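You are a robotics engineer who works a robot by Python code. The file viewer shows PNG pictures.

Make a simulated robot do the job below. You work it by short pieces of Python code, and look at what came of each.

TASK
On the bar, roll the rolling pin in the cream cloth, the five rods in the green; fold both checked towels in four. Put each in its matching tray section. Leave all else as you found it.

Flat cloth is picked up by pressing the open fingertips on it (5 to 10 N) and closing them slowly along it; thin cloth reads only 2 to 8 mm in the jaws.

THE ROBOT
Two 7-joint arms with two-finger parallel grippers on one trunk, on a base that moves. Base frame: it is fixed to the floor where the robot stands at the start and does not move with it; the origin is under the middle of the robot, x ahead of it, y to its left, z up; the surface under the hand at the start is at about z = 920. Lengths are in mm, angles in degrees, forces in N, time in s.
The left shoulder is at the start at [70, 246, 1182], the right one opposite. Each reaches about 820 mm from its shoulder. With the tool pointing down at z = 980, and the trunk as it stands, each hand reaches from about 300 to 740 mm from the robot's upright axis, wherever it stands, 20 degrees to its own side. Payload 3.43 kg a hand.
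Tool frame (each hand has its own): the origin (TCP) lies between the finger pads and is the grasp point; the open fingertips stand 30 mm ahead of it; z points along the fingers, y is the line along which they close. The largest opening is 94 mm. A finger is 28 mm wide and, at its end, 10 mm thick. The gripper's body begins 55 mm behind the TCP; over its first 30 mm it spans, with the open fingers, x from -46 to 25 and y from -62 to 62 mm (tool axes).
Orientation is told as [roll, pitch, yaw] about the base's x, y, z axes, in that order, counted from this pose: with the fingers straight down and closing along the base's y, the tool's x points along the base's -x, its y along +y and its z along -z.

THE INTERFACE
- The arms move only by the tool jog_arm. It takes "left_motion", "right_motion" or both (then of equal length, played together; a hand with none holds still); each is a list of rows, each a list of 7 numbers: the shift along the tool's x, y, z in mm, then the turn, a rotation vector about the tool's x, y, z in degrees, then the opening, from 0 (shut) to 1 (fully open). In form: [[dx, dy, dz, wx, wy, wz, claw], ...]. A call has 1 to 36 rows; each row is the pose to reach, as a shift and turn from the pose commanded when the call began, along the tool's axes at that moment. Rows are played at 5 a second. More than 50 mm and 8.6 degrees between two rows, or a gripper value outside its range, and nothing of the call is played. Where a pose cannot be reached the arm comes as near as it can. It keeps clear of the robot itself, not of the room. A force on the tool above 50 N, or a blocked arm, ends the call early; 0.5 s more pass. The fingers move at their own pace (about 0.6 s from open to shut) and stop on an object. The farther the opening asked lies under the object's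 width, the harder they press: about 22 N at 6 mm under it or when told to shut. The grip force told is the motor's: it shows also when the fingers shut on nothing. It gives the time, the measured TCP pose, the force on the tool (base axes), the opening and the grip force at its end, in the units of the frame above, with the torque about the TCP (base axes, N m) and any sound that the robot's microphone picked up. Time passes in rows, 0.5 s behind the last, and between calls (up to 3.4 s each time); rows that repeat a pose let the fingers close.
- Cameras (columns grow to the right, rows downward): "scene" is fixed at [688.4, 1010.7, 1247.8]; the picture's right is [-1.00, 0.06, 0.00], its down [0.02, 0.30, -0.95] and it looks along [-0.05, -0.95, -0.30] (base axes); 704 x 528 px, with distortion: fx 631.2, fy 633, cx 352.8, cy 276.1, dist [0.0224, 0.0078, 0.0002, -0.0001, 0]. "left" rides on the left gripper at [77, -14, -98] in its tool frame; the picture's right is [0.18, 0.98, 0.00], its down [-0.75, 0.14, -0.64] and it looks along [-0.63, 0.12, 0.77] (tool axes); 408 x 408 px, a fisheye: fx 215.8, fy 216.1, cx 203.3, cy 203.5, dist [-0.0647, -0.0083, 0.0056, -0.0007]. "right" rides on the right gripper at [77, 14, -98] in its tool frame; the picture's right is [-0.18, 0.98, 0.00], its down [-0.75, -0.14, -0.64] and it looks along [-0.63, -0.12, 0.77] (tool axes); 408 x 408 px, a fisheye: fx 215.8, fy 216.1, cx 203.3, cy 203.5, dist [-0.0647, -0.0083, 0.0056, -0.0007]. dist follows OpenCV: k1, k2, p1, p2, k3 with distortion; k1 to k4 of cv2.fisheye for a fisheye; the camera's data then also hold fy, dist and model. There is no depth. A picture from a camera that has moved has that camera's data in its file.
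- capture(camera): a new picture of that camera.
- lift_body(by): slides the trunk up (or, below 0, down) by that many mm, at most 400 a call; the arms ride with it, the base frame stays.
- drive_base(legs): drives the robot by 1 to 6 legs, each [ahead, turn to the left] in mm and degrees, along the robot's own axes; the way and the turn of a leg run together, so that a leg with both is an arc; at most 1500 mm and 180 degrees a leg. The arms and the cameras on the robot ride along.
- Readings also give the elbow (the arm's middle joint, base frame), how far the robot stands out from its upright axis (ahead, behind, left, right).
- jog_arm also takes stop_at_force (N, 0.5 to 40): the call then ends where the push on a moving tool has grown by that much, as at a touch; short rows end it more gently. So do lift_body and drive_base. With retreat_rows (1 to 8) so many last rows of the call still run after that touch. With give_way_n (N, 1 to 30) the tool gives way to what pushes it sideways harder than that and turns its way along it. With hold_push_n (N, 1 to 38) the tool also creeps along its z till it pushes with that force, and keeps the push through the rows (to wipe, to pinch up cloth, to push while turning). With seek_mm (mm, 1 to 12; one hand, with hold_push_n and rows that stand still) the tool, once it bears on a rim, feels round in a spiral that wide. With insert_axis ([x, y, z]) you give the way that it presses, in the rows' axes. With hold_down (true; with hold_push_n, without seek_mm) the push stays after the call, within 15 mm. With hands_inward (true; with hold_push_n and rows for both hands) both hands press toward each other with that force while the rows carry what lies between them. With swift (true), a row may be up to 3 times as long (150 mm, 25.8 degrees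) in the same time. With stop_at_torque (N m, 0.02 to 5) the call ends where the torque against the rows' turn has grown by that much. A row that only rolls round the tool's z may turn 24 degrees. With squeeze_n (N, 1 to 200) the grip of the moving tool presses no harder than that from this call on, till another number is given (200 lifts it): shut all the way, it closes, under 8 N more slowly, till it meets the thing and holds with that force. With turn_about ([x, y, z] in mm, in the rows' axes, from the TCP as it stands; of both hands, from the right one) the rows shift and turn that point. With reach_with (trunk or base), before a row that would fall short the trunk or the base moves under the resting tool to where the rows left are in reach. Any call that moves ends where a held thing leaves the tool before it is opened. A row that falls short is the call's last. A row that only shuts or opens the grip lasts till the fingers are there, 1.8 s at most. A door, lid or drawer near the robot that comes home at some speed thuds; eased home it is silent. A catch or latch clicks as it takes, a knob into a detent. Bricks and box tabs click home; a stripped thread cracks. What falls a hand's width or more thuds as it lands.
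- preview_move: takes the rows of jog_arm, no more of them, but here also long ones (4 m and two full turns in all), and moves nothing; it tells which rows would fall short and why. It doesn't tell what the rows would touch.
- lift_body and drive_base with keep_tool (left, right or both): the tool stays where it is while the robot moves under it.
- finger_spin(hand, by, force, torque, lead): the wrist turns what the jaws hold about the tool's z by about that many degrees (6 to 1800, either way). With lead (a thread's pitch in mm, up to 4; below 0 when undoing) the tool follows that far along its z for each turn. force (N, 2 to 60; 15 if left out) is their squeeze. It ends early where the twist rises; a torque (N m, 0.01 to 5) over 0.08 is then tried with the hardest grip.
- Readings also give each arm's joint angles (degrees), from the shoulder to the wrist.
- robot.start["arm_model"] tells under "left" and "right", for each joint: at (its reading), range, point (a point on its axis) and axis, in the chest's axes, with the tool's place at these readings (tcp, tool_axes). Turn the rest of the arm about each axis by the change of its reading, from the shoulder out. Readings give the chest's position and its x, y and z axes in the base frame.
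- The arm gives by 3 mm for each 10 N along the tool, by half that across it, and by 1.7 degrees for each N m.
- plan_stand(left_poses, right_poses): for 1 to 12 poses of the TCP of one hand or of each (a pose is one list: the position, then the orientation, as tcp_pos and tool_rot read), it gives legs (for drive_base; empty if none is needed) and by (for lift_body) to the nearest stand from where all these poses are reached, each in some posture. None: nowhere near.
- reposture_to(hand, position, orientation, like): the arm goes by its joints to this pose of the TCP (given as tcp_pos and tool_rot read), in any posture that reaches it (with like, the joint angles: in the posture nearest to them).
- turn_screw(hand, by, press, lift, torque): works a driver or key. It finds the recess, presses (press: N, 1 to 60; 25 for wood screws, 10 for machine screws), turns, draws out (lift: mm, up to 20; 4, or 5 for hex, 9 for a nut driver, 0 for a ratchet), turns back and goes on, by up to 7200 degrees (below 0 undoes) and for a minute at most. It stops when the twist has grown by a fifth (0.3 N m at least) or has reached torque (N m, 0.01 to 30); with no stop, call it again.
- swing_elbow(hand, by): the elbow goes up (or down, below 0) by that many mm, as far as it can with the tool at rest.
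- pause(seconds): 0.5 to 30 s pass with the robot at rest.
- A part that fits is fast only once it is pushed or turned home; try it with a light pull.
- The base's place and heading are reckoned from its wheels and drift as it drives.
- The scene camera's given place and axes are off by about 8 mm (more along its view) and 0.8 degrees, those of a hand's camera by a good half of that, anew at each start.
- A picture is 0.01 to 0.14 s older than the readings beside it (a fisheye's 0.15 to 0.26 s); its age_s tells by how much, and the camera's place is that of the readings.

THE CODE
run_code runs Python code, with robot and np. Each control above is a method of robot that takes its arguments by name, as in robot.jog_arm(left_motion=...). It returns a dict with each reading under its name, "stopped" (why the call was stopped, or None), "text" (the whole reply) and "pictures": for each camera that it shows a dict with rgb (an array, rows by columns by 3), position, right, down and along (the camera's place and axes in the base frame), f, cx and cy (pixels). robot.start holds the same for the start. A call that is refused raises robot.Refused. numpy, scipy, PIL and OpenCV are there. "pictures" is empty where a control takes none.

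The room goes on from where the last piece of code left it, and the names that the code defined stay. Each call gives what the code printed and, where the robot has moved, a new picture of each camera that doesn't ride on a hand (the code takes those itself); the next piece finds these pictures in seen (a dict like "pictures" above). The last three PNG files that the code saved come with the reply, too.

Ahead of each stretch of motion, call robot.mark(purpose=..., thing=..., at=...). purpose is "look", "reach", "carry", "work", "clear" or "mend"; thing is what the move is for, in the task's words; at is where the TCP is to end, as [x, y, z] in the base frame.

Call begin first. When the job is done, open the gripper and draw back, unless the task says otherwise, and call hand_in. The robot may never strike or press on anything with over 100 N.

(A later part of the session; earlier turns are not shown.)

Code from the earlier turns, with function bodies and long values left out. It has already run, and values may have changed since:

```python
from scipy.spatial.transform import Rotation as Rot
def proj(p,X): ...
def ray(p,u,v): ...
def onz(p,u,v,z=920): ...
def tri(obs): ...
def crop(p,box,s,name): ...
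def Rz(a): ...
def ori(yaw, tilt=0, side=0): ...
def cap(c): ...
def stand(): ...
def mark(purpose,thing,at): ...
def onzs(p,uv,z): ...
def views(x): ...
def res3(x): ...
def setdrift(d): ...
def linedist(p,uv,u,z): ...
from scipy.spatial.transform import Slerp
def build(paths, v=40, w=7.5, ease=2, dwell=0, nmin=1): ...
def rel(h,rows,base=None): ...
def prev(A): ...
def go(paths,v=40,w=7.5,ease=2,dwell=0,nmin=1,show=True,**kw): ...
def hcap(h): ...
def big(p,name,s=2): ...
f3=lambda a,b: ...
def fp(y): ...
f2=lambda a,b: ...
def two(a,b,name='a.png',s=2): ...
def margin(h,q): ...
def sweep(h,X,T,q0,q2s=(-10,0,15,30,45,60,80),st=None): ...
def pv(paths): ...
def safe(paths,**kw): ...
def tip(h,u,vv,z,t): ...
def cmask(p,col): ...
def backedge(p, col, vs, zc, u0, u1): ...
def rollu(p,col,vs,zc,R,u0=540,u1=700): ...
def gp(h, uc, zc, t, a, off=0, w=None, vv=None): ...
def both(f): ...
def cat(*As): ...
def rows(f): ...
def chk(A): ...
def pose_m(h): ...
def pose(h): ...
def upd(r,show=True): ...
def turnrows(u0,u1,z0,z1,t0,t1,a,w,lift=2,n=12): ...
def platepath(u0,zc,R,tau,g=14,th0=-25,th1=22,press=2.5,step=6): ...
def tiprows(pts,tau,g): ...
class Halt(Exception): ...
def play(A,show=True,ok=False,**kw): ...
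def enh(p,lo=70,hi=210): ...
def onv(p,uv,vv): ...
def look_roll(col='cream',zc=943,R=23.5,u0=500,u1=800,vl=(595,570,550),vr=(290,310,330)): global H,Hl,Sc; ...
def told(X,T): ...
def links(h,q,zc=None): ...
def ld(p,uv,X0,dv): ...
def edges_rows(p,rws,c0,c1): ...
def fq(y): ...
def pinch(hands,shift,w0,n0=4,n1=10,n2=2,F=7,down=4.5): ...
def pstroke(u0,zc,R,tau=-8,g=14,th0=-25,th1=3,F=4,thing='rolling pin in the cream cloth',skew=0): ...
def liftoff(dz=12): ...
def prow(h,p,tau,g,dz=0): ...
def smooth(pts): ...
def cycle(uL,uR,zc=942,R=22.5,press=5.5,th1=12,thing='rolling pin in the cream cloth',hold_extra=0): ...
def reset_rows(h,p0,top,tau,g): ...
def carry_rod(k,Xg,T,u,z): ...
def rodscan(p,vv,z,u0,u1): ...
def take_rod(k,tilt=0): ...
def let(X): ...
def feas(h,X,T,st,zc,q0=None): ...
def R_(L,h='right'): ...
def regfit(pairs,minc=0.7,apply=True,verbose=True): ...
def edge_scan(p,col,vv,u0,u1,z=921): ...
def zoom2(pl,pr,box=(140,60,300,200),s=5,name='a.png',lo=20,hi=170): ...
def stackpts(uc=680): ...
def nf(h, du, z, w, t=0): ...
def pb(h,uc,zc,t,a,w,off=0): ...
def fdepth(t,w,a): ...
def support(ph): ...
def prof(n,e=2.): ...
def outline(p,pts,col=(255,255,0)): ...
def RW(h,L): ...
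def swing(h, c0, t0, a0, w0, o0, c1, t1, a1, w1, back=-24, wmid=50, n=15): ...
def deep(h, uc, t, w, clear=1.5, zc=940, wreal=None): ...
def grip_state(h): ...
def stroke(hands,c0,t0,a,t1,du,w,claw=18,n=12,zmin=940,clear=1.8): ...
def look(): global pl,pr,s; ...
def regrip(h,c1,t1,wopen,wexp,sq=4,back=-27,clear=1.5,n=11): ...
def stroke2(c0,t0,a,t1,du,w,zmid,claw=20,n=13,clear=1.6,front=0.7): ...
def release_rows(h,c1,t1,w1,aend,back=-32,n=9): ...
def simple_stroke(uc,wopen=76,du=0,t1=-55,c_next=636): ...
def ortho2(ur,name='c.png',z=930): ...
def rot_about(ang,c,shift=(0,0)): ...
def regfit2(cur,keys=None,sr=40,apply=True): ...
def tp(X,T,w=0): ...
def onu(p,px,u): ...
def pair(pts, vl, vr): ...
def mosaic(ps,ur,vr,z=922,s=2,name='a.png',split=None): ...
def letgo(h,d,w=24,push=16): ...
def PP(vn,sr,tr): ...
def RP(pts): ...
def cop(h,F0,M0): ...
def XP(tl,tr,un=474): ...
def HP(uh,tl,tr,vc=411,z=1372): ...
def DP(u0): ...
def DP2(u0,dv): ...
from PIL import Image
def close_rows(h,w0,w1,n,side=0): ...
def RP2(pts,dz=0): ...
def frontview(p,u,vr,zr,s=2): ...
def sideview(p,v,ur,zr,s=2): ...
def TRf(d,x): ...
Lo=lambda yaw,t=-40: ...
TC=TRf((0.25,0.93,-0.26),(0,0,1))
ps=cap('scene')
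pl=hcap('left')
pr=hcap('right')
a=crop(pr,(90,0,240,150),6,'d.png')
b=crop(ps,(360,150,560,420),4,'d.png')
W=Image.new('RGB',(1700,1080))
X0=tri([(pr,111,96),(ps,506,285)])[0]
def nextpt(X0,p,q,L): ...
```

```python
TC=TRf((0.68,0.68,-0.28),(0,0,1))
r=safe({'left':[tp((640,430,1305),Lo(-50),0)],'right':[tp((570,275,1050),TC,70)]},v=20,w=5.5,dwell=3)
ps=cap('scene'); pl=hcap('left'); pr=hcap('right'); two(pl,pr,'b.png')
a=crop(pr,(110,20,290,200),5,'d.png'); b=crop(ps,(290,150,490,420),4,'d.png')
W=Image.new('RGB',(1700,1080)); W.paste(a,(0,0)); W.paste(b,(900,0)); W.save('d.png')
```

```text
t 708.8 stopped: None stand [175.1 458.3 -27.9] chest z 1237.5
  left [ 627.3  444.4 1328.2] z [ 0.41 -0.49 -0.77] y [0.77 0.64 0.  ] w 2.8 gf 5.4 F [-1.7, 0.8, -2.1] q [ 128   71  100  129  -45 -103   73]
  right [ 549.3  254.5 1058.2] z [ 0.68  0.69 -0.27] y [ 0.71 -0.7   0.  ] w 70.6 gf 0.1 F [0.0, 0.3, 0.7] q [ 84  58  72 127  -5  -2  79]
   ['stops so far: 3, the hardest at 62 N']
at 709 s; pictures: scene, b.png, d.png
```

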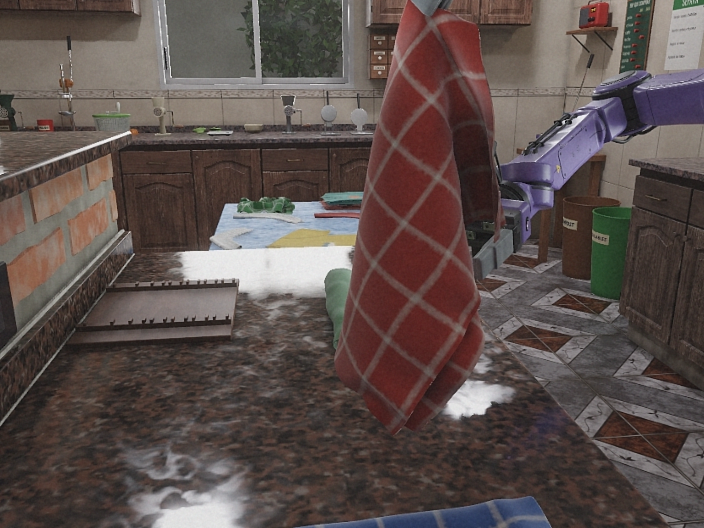

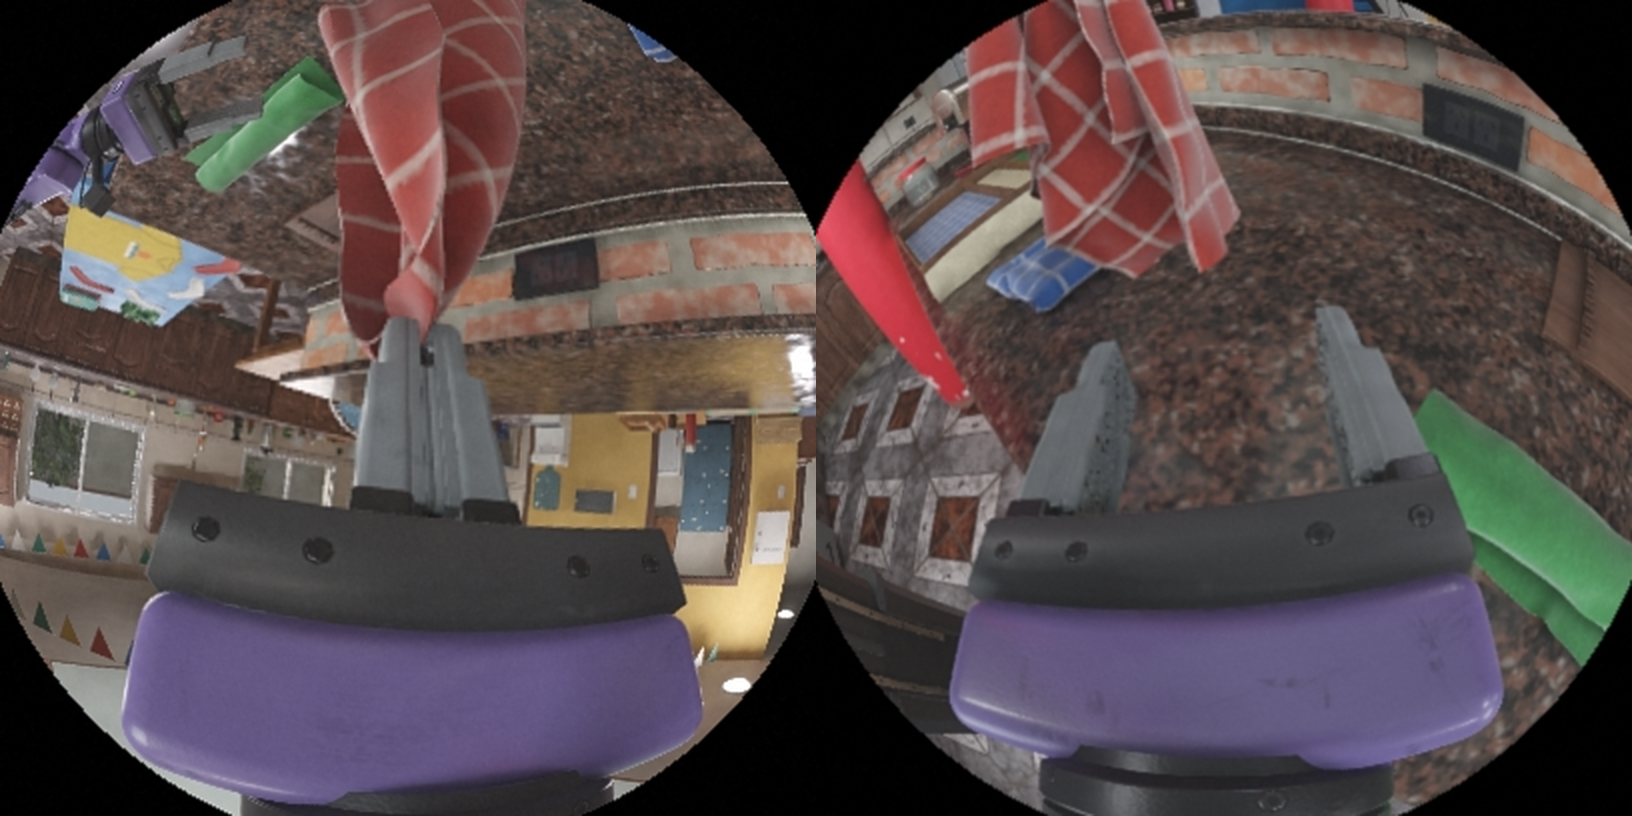

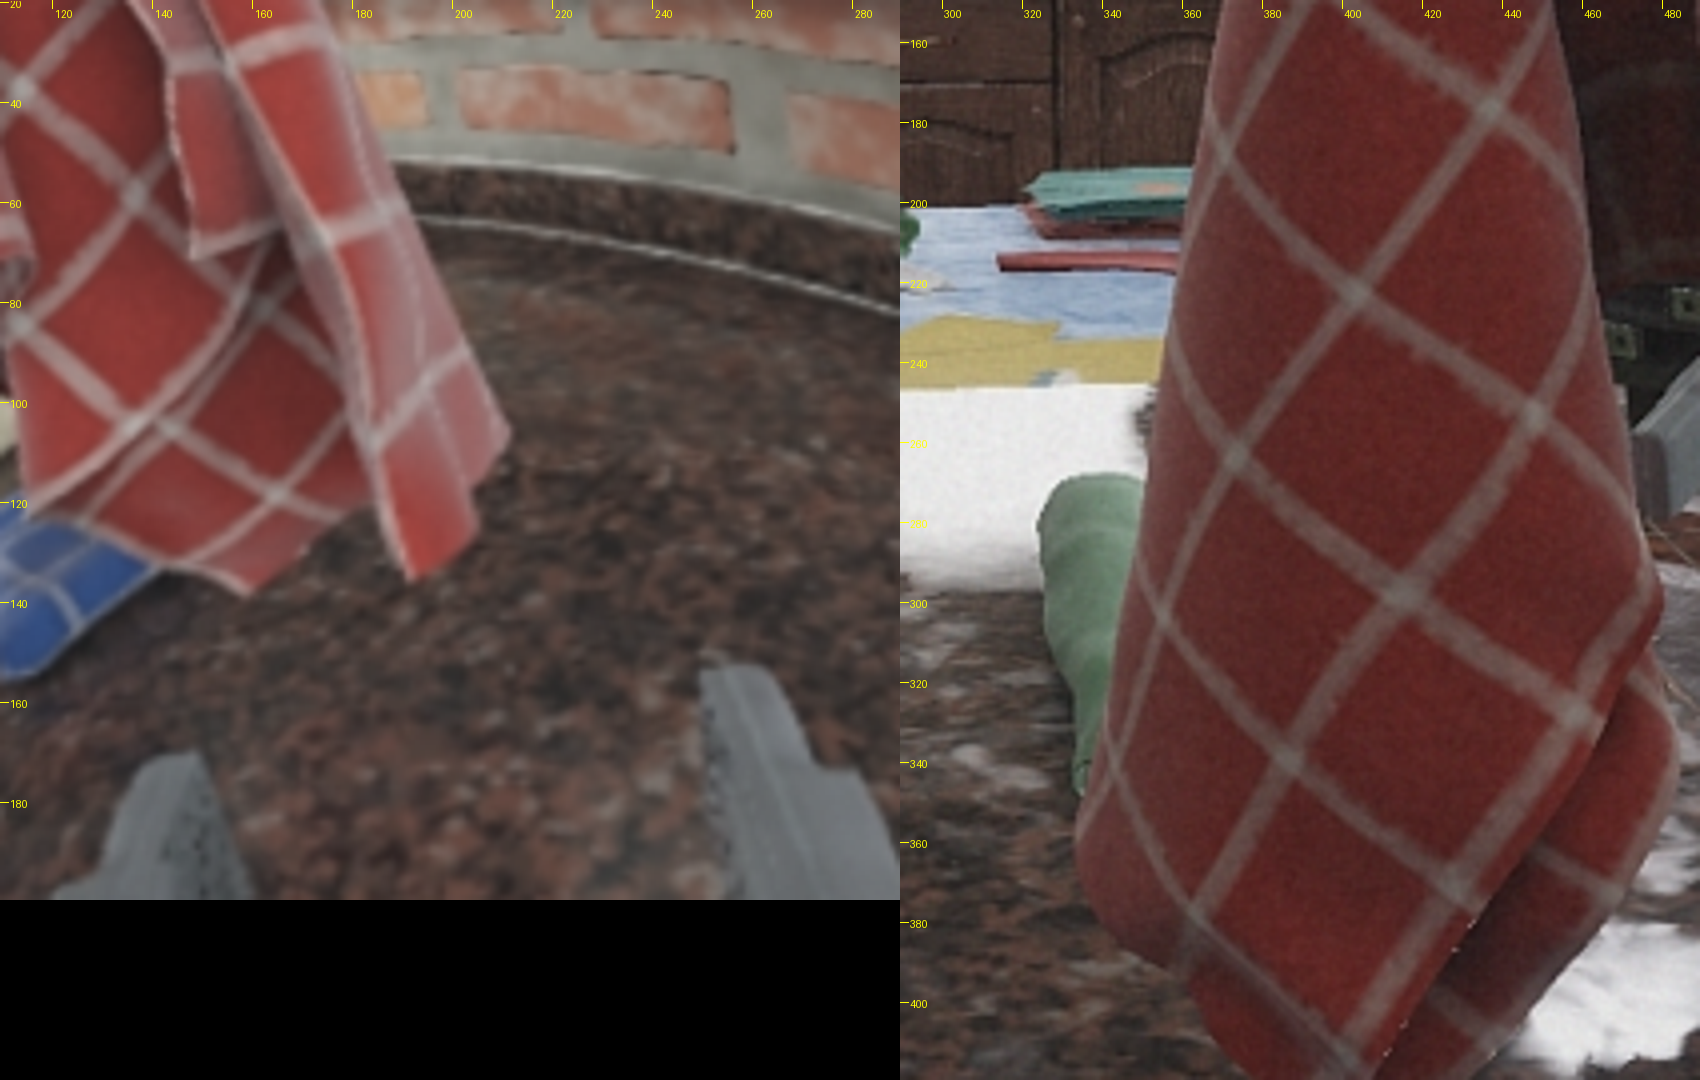

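```python
for z in(1020,1025,1030): print(z,np.round(onz(pr,191,135,z)))
for z in(1052,1057,1062): print(z,np.round(onz(pr,184,109,z)))
print('S5',np.round(onz(pr,195,96,1052)),np.round(onz(pr,205,125,1020)),'S4',np.round(onz(pr,203,88,1038)),np.round(onz(pr,211,106,1008)))
G0=np.array([615,420,1305.]);G1=np.array([640,430,1305.])
for X in [(529,385,1025),(538,388,1057),(573,364,1052),(612,358,1038)]:
    Y=G1+Rz(60)@(np.array(X)-G0); print(np.round(Y),np.round(proj(pr,Y),1))
PR0=pr
```

```text
1020 [ 625.  350. 1020.]
1025 [ 621.  344. 1025.]
1030 [ 617.  339. 1030.]
1052 [ 629.  355. 1052.]
1057 [ 624.  348. 1057.]
1062 [ 618.  340. 1062.]
S5 [ 657.  366. 1052.] [ 648.  349. 1020.] S4 [ 700.  395. 1038.] [ 701.  387. 1008.]
[ 627.  338. 1025.] [199.  133.4]
[ 629.  347. 1057.] [188.1 106.6]
[ 667.  366. 1052.] [201.   92.5]
[ 692.  396. 1038.] [198.6  90. ]
at 709 s; pictures: none, as the robot has not moved
```

```python
TC=TRf((0.77,0.58,-0.26),(0.06,0.2,0.97)); G=np.array([648,361,1039.])
mark('reach','red checked towel, other fold corner',G-30*TC[:,2])
r=safe({'right':[tp(G-55*TC[:,2],TC,54),tp(G,TC,50)]},v=[18,12],dwell=1)
ps=cap('scene'); pl=hcap('left'); pr=hcap('right'); two(pl,pr,'b.png')
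crop(pr,(120,80,290,250),6,'d.png')
```

```text
t 711.6 stopped: None stand [175.1 458.3 -27.9] chest z 1238.5
  left [ 627.3  444.5 1328.2] z [ 0.41 -0.49 -0.77] y [0.77 0.64 0.  ] w 2.8 gf 5.5 F [-1.6, 1.1, -1.9] q [ 128   71  100  129  -45 -103   73]
  right [ 625.6  343.  1046.4] z [ 0.77  0.58 -0.27] y [ 0.62 -0.77  0.12] w 50.6 gf 0.1 F [-0.7, 0.2, 0.8] q [ 80  33  76 116 -16  24  75]
   ['stops so far: 3, the hardest at 62 N']
at 712 s; pictures: scene, b.png, d.png
```

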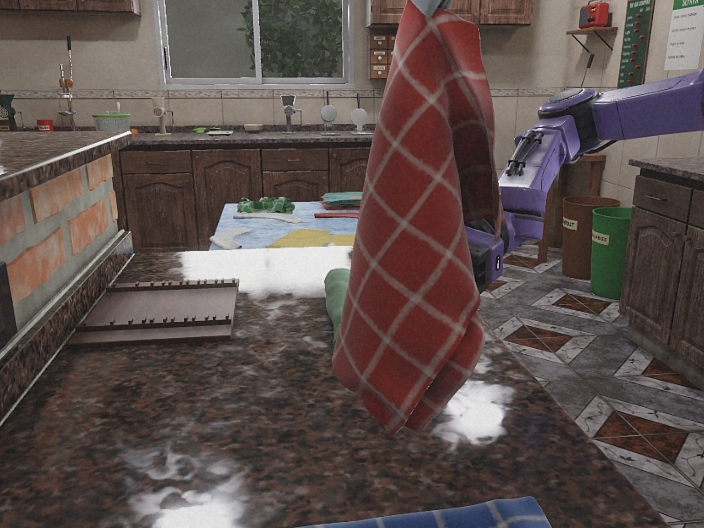

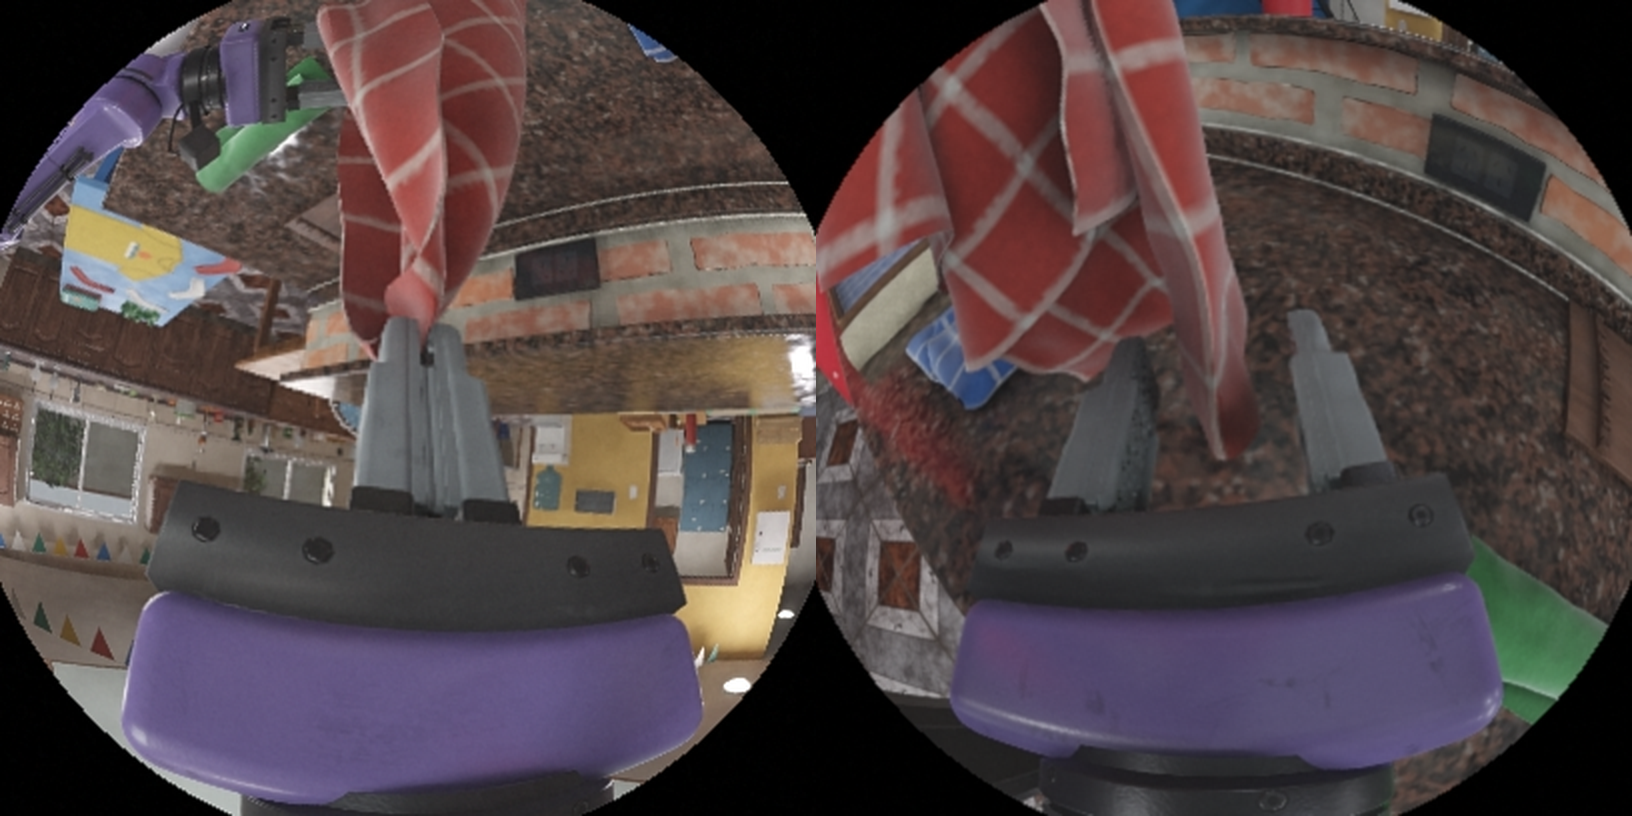

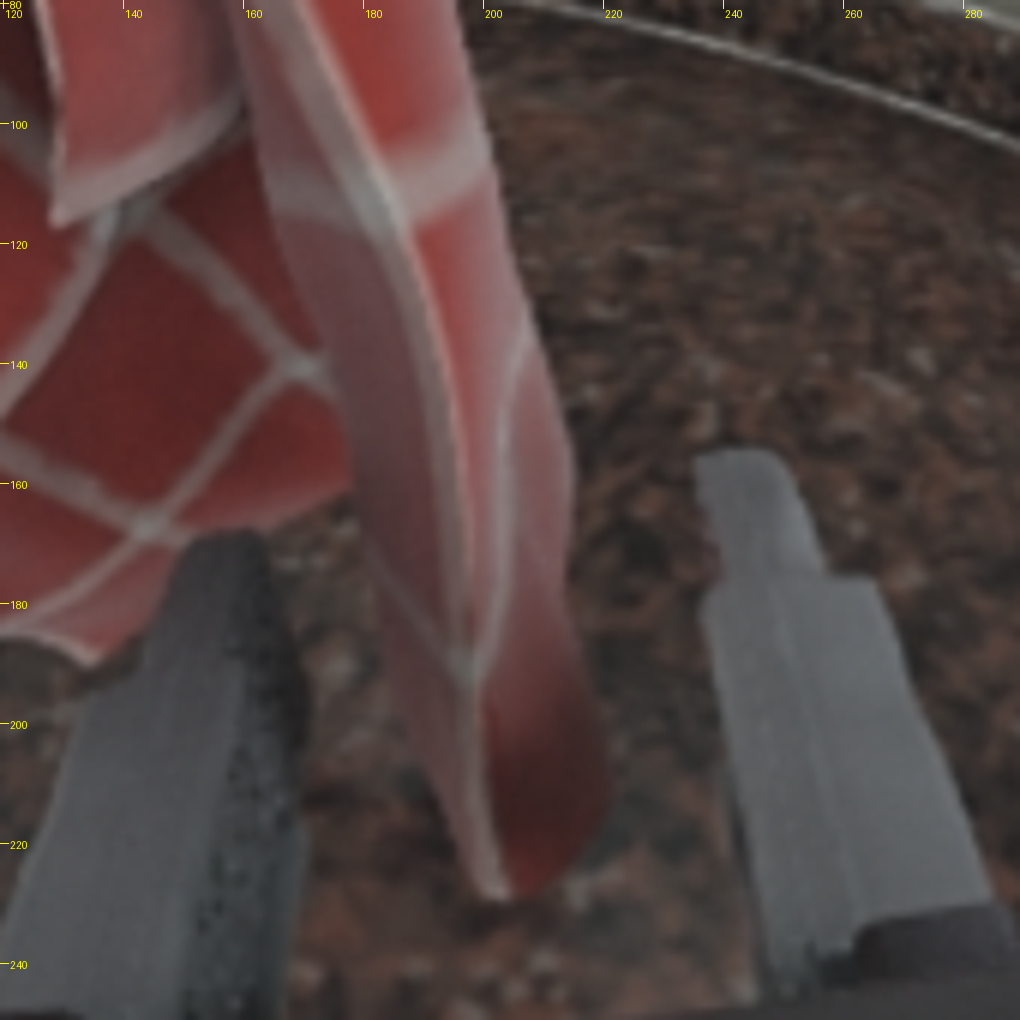

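```python
X,T=pose('right')
for o in ([(pr,202,228),(PR0,191,135)],[(pr,197,191),(PR0,184,109)]):
    Y,e=tri(o); print(np.round(Y),e,'tool',np.round(T.T@(Y-X),1))
mark('work','red checked towel, other fold corner',X)
r=play({'right':[(X,T,w/94) for w in(36,24,14,6,0,0,0)]})
pr=hcap('right'); crop(pr,(120,80,290,250),5,'d.png')
```

```text
[ 618.  339. 1029.] [array([-0.9,  0.5]), array([ 0.6, -0.3])] tool [-18.6  -3.9  -3.1]
[ 623.  345. 1059.] [array([-1.9,  1.2]), array([ 1. , -0.6])] tool [12.1 -1.5 -4.5]
t 718.8 stopped: None stand [175.1 458.3 -27.9] chest z 1238.5
  left [ 627.2  444.5 1328.2] z [ 0.41 -0.49 -0.77] y [0.77 0.64 0.  ] w 2.8 gf 5.5 F [-1.5, 1.1, -2.1] q [ 128   71  100  129  -45 -102   73]
  right [ 625.4  343.1 1046.8] z [ 0.77  0.58 -0.27] y [ 0.62 -0.77  0.12] w 7.0 gf 8.7 F [-0.3, 0.5, 0.7] q [ 80  33  76 116 -16  24  75]
   ['stops so far: 3, the hardest at 62 N']
at 719 s; pictures: scene, d.png
```

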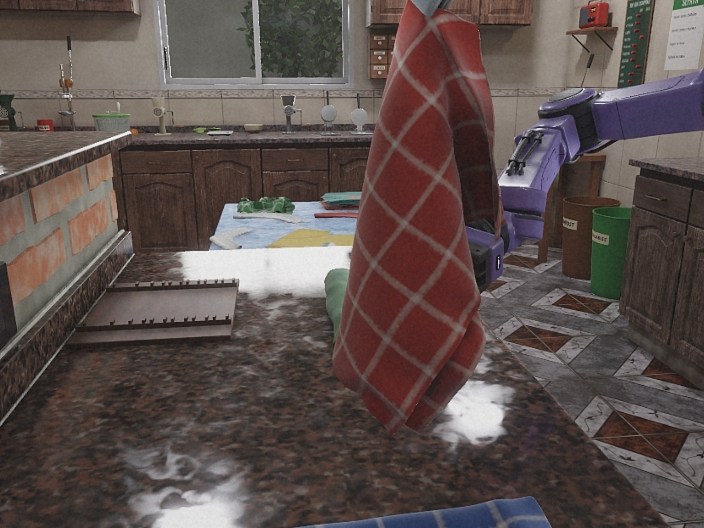

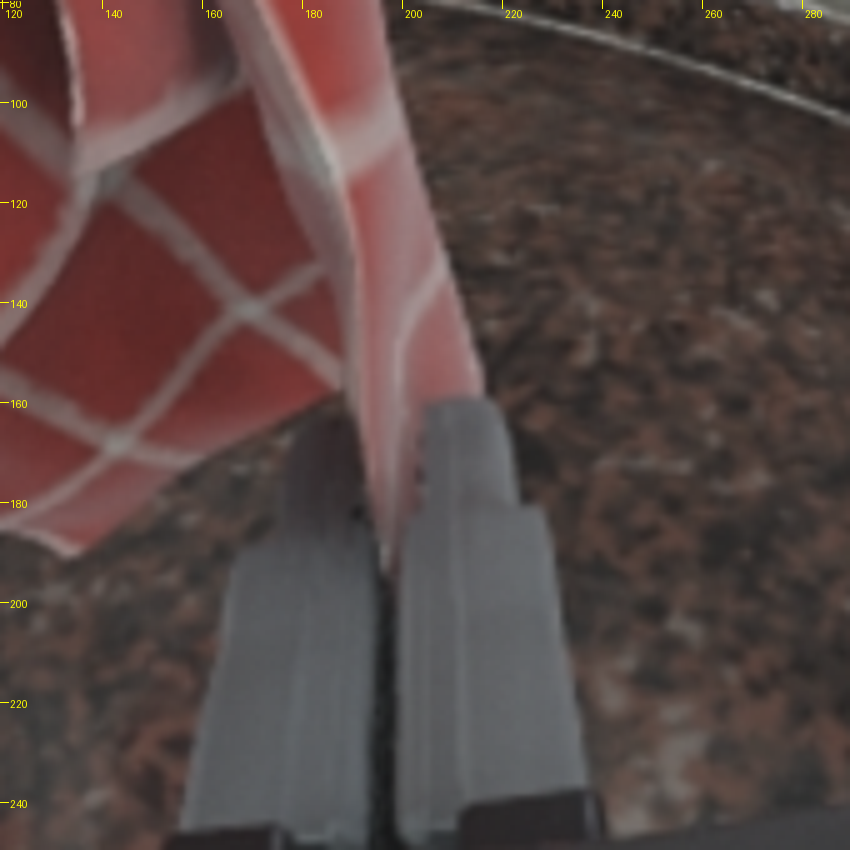

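```python
X,T=pose('right'); TR1=ori(-90,0,12)
Tm=Slerp([0,1],Rot.from_matrix([T,TR1]))([0.5]).as_matrix()[0]
P={'left':[tp((608,470,1262),Lo(-100,-38),0),tp((565,520,1190),Lo(-155,-35),0)],'right':[(np.array([590,296,1092.]),Tm,0),(np.array([550,274,1190.]),TR1,0)]}
mark('work','red checked towel',(550,274,1190))
r=safe(P,v=18,w=6.5,dwell=2)
ps=cap('scene'); pl=hcap('left'); pr=hcap('right'); two(pl,pr,'b.png')
```

```text
t 723.3 stopped: None stand [175.1 458.3 -27.9] chest z 1238.6
  left [ 580.2  526.5 1214.3] z [-0.52 -0.25 -0.82] y [ 0.42 -0.91  0.  ] w 2.8 gf 5.9 F [2.0, -2.8, 0.3] q [ 106   81   97  121    5 -126  -31]
  right [ 549.3  273.8 1189.6] z [ 0.    0.21 -0.98] y [ 1.   -0.01  0.  ] w 7.0 gf 8.9 F [0.2, 0.1, -0.3] q [161  -3  35 100  23 -72 115]
   ['stops so far: 3, the hardest at 62 N']
at 723 s; pictures: scene, b.png
```

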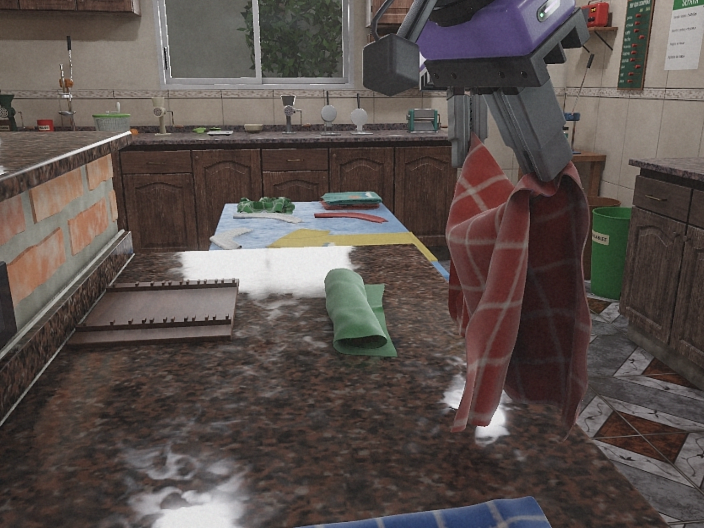

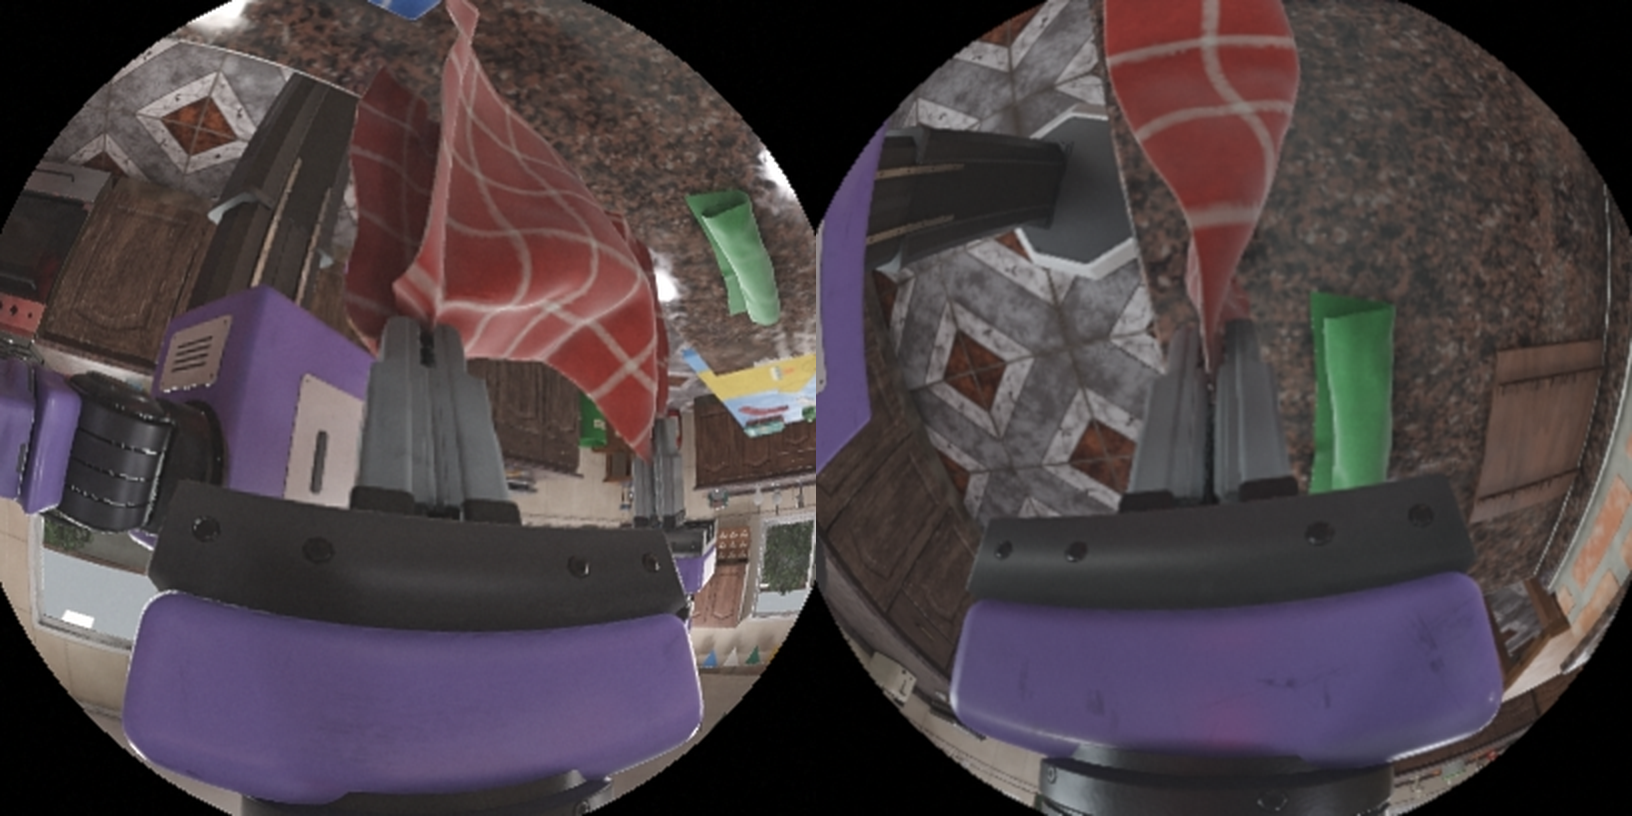

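```python
def RT(u,z,t,s=8): return (np.array([u,274.,z]),ori(-90,t,s),0)
def LT(u,z,t=-35,y=-165): return tp((u,538,z),Lo(y,t),0)
P={'left':[LT(470,1180),LT(428,1150),LT(428,1095),LT(480,1090),LT(560,1065),LT(618,1010)],
   'right':[RT(470,1180,0),RT(432,1150,0),RT(432,1088,0),RT(480,1088,5),RT(552,1066,15),RT(608,1012,22)]}
print(pv(P))
A=build(P,v=[22,14,14,16,16,16]); print(len(A['left']),prev(A))
```

```text
left hand would fall short: row 2, 3, 4 (row 2: joint 4 at its end (1 is at the shoulder); short by 26.0 mm and 0.0 degrees; another posture of the arm reaches the last pose; with reach_with the robot looks for a place from which the rows are in reach)
28 left hand would fall short: row 8, 9, 10, 11, 12, 13, 14, 15, 16 (row 8: joint 4 at its end (1 is at the shoulder); short by 16.0 mm and 0.0 degrees; another posture of the arm reaches the last pose; with reach_with the robot looks for a place from which the rows are in reach)
at 725 s; pictures: scene
```

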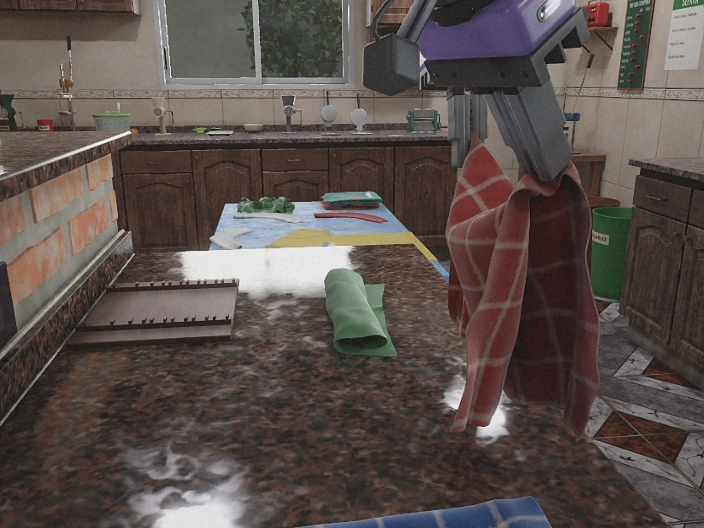

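```python
P={'left':[LT(475,1180,-44,-178),LT(428,1150,-50,-190),LT(428,1095,-52,-192),LT(480,1090,-48,-188),LT(560,1065,-40,-182),LT(618,1010,-32,-180)],
   'right':[RT(470,1180,0),RT(432,1150,0),RT(432,1088,0),RT(480,1088,5),RT(552,1066,15),RT(608,1012,22)]}
A=build(P,v=[22,14,14,16,16,16]); print(len(A['left']),prev(A))
mark('work','red checked towel, laid over the bar edge',(432,274,1088))
r=safe({h:P[h][:3] for h in P},v=[22,14,14]) if chk(A) else None
ps=cap('scene'); pl=hcap('left'); pr=hcap('right'); two(pl,pr,'b.png')
```

```text
28 every row is in reach
t 728.2 stopped: None stand [175.1 458.3 -27.9] chest z 1237.7
  left [ 451.6  533.8 1113.5] z [-0.77  0.16 -0.62] y [-0.21 -0.98 -0.  ] w 2.8 gf 5.0 F [1.4, -3.7, 1.8] q [  91   75   88  138    2 -122  -56]
  right [ 431.7  274.4 1087.5] z [-0.    0.14 -0.99] y [1. 0. 0.] w 7.0 gf 8.4 F [-0.2, 0.1, 0.5] q [156  15  44 132 -16 -49 135]
   ['stops so far: 3, the hardest at 62 N']
at 728 s; pictures: scene, b.png
```

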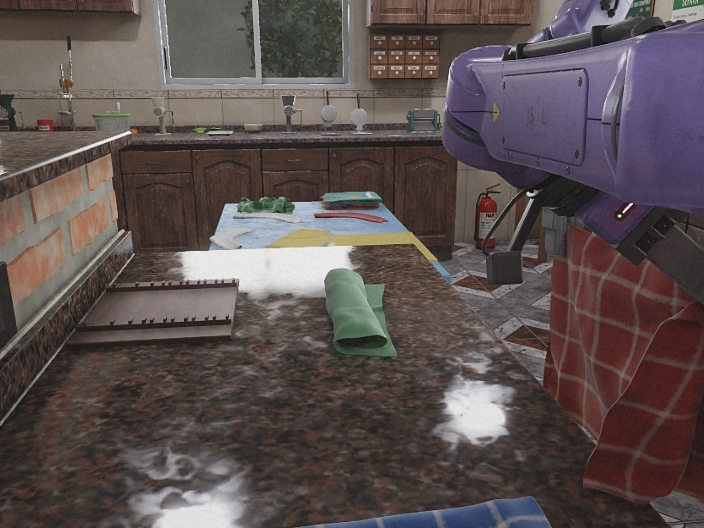

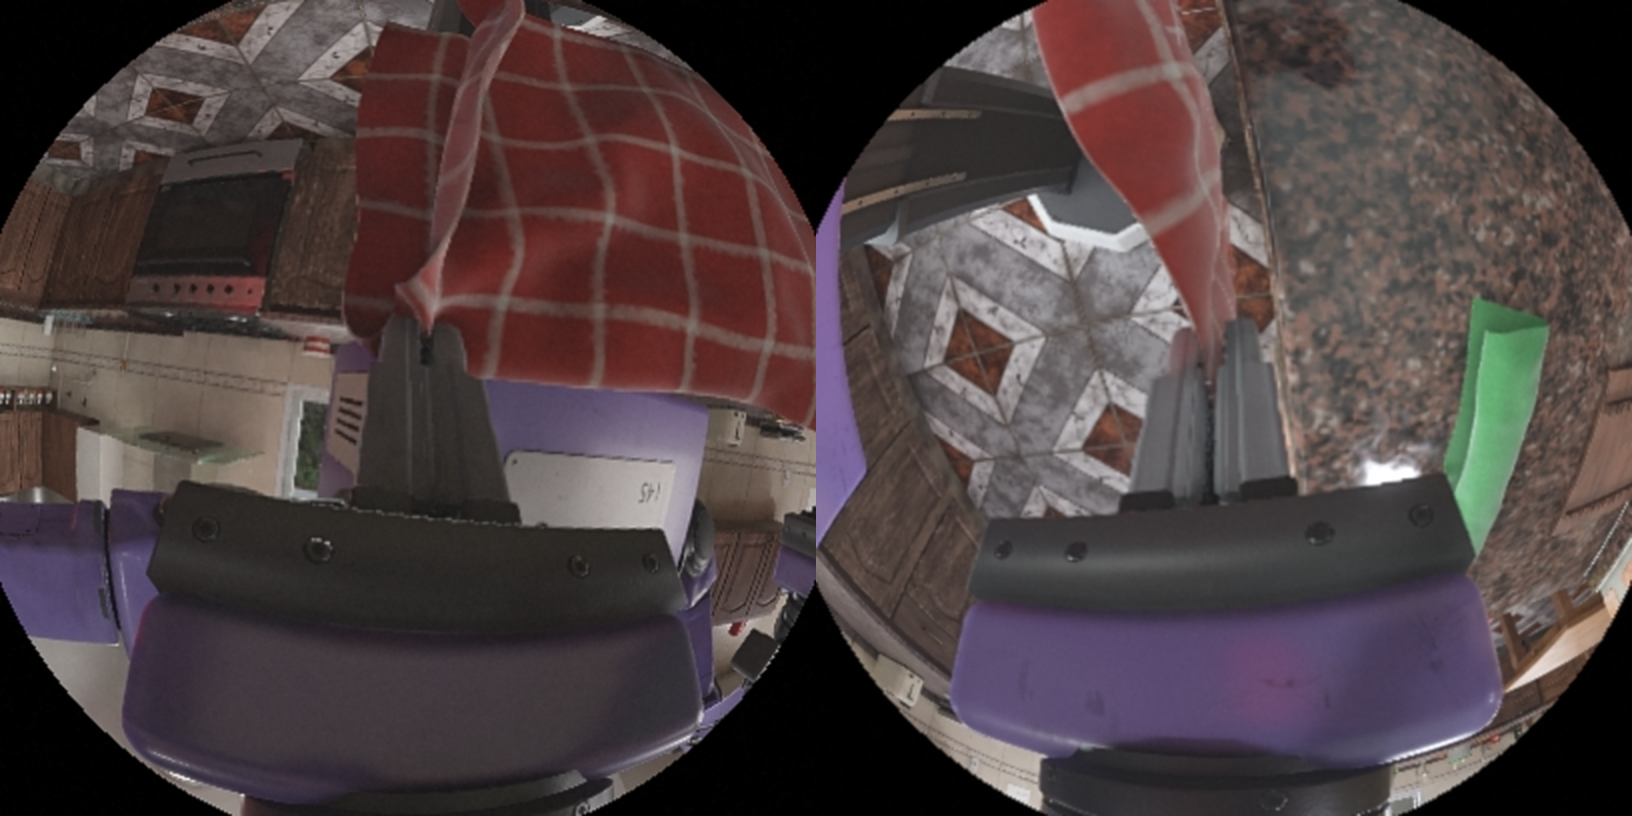

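```python
mark('work','red checked towel, laid over the bar edge',(608,274,1012))
r=safe({h:P[h][3:] for h in P},v=[16,16,16])
ps=cap('scene'); pl=hcap('left'); pr=hcap('right'); two(pl,pr,'b.png')
crop(ps,(380,290,660,528),5,'c.png')
```

```text
t 732.0 stopped: None stand [175.1 458.3 -27.9] chest z 1237.7
  left [ 634.8  538.3 1035.8] z [-0.53  0.   -0.85] y [ 0. -1. -0.] w 2.8 gf 5.9 F [0.8, -3.0, 2.1] q [  88   74   85  112  -23 -120  -72]
  right [ 608.9  273.4 1012.6] z [-0.37  0.14 -0.92] y [ 0.93  0.   -0.37] w 7.0 gf 8.7 F [0.2, 0.8, 0.7] q [115 -11  40  65   6 -93 135]
   ['stops so far: 3, the hardest at 62 N']
at 732 s; pictures: scene, b.png, c.png
```

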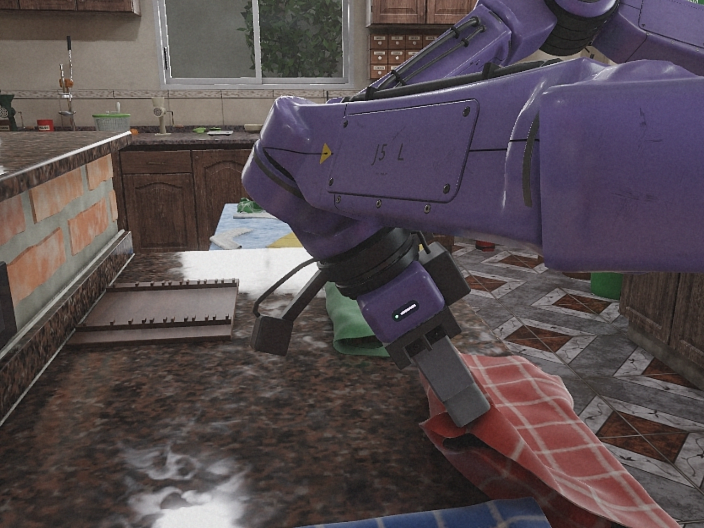

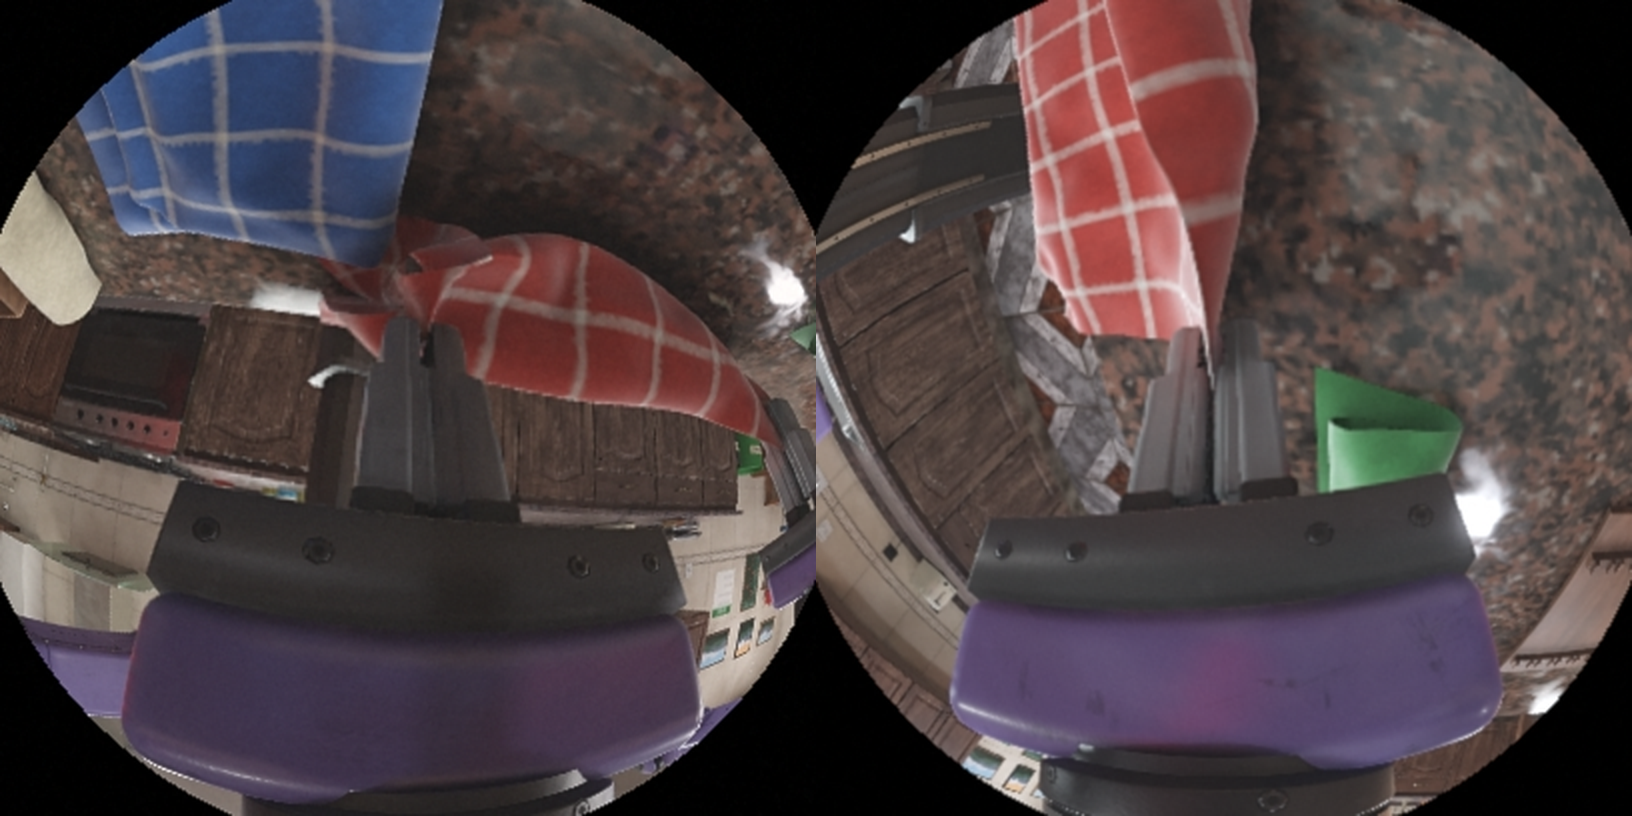

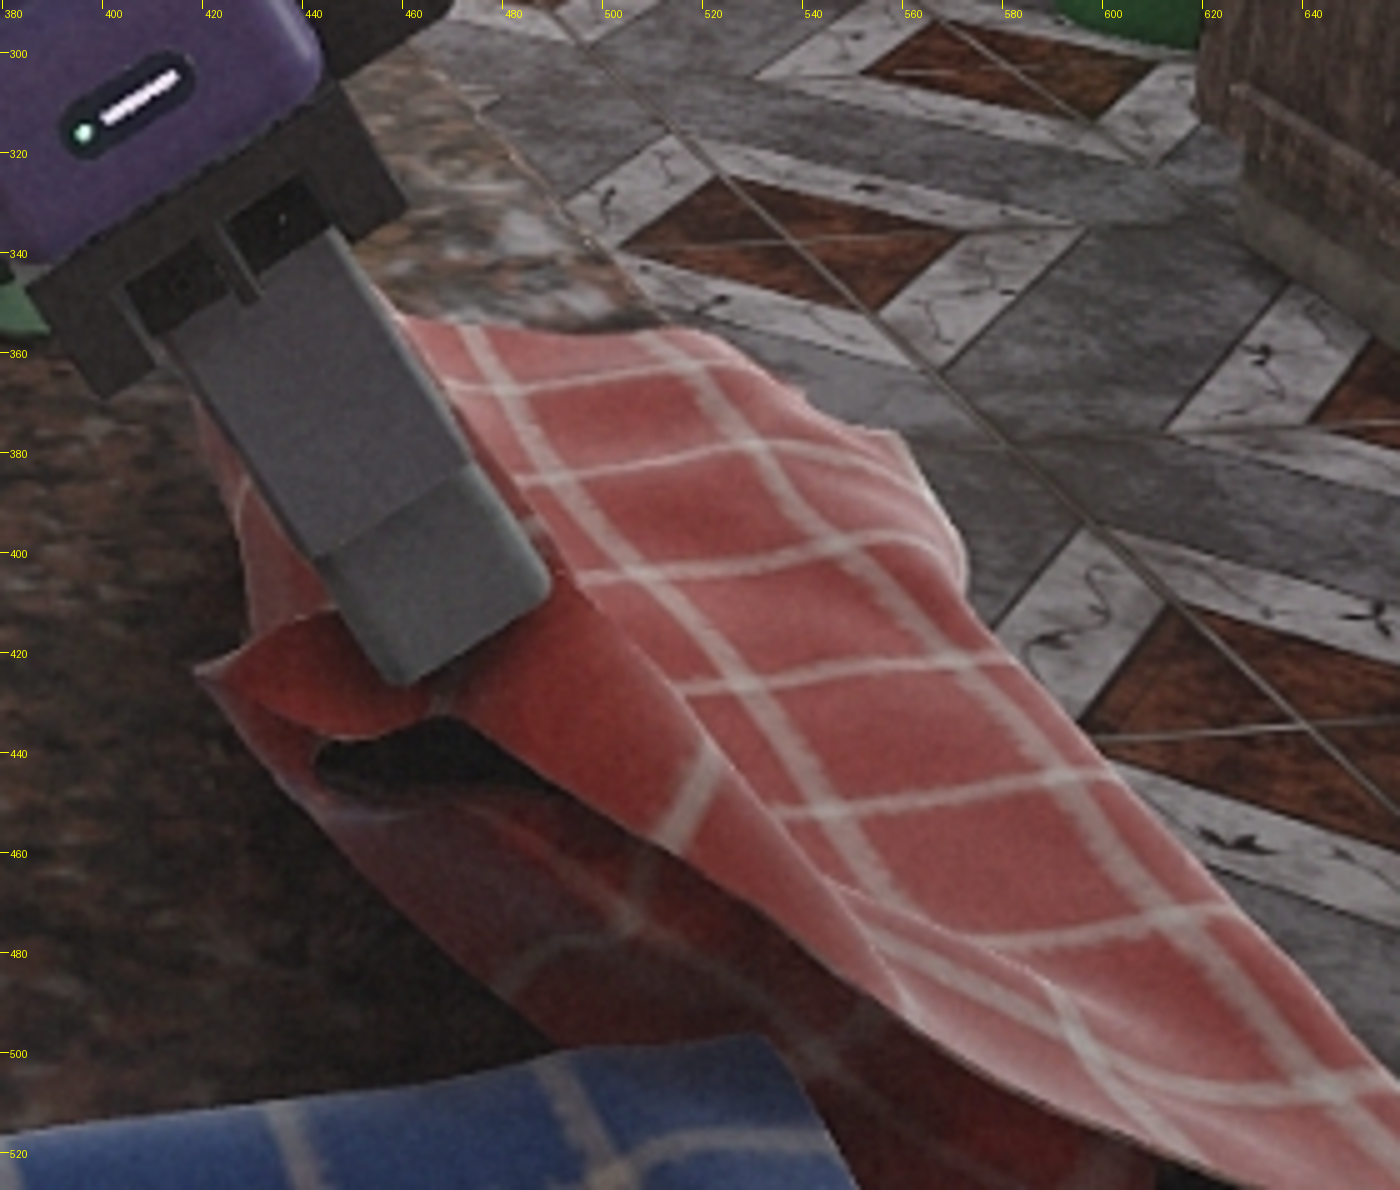

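```python
r=safe({'left':[LT(650,958,-25,-178)],'right':[RT(631,964,25)]},v=12,show=False)
mark('clear','red checked towel',(665,530,1050))
r=safe({'left':[tp((651,546,961),Lo(-178,-25),24),tp((655,550,975),Lo(-178,-25),44),tp((660,525,1040),Lo(-150,-15),44)]},v=[6,10,25],dwell=1)
ps=cap('scene'); pl=hcap('left'); pr=hcap('right'); two(pl,pr,'b.png')
crop(ps,(380,290,660,528),5,'c.png')
```

```text
['stops so far: 3, the hardest at 62 N']
t 736.2 stopped: None stand [175.1 458.3 -27.9] chest z 1235.7
  left [ 666.3  528.8 1069. ] z [-0.22 -0.13 -0.97] y [ 0.5  -0.87  0.  ] w 43.6 gf 0.0 F [0.9, -2.0, 1.1] q [  94   79   88  120  -39 -109  -46]
  right [630.3 273.9 964. ] z [-0.42  0.14 -0.9 ] y [ 0.91 -0.   -0.42] w 7.0 gf 8.9 F [0.2, 1.2, 1.1] q [ 102  -17   37   47    9 -102  136]
   ['stops so far: 3, the hardest at 62 N']
at 736 s; pictures: scene, b.png, c.png
```

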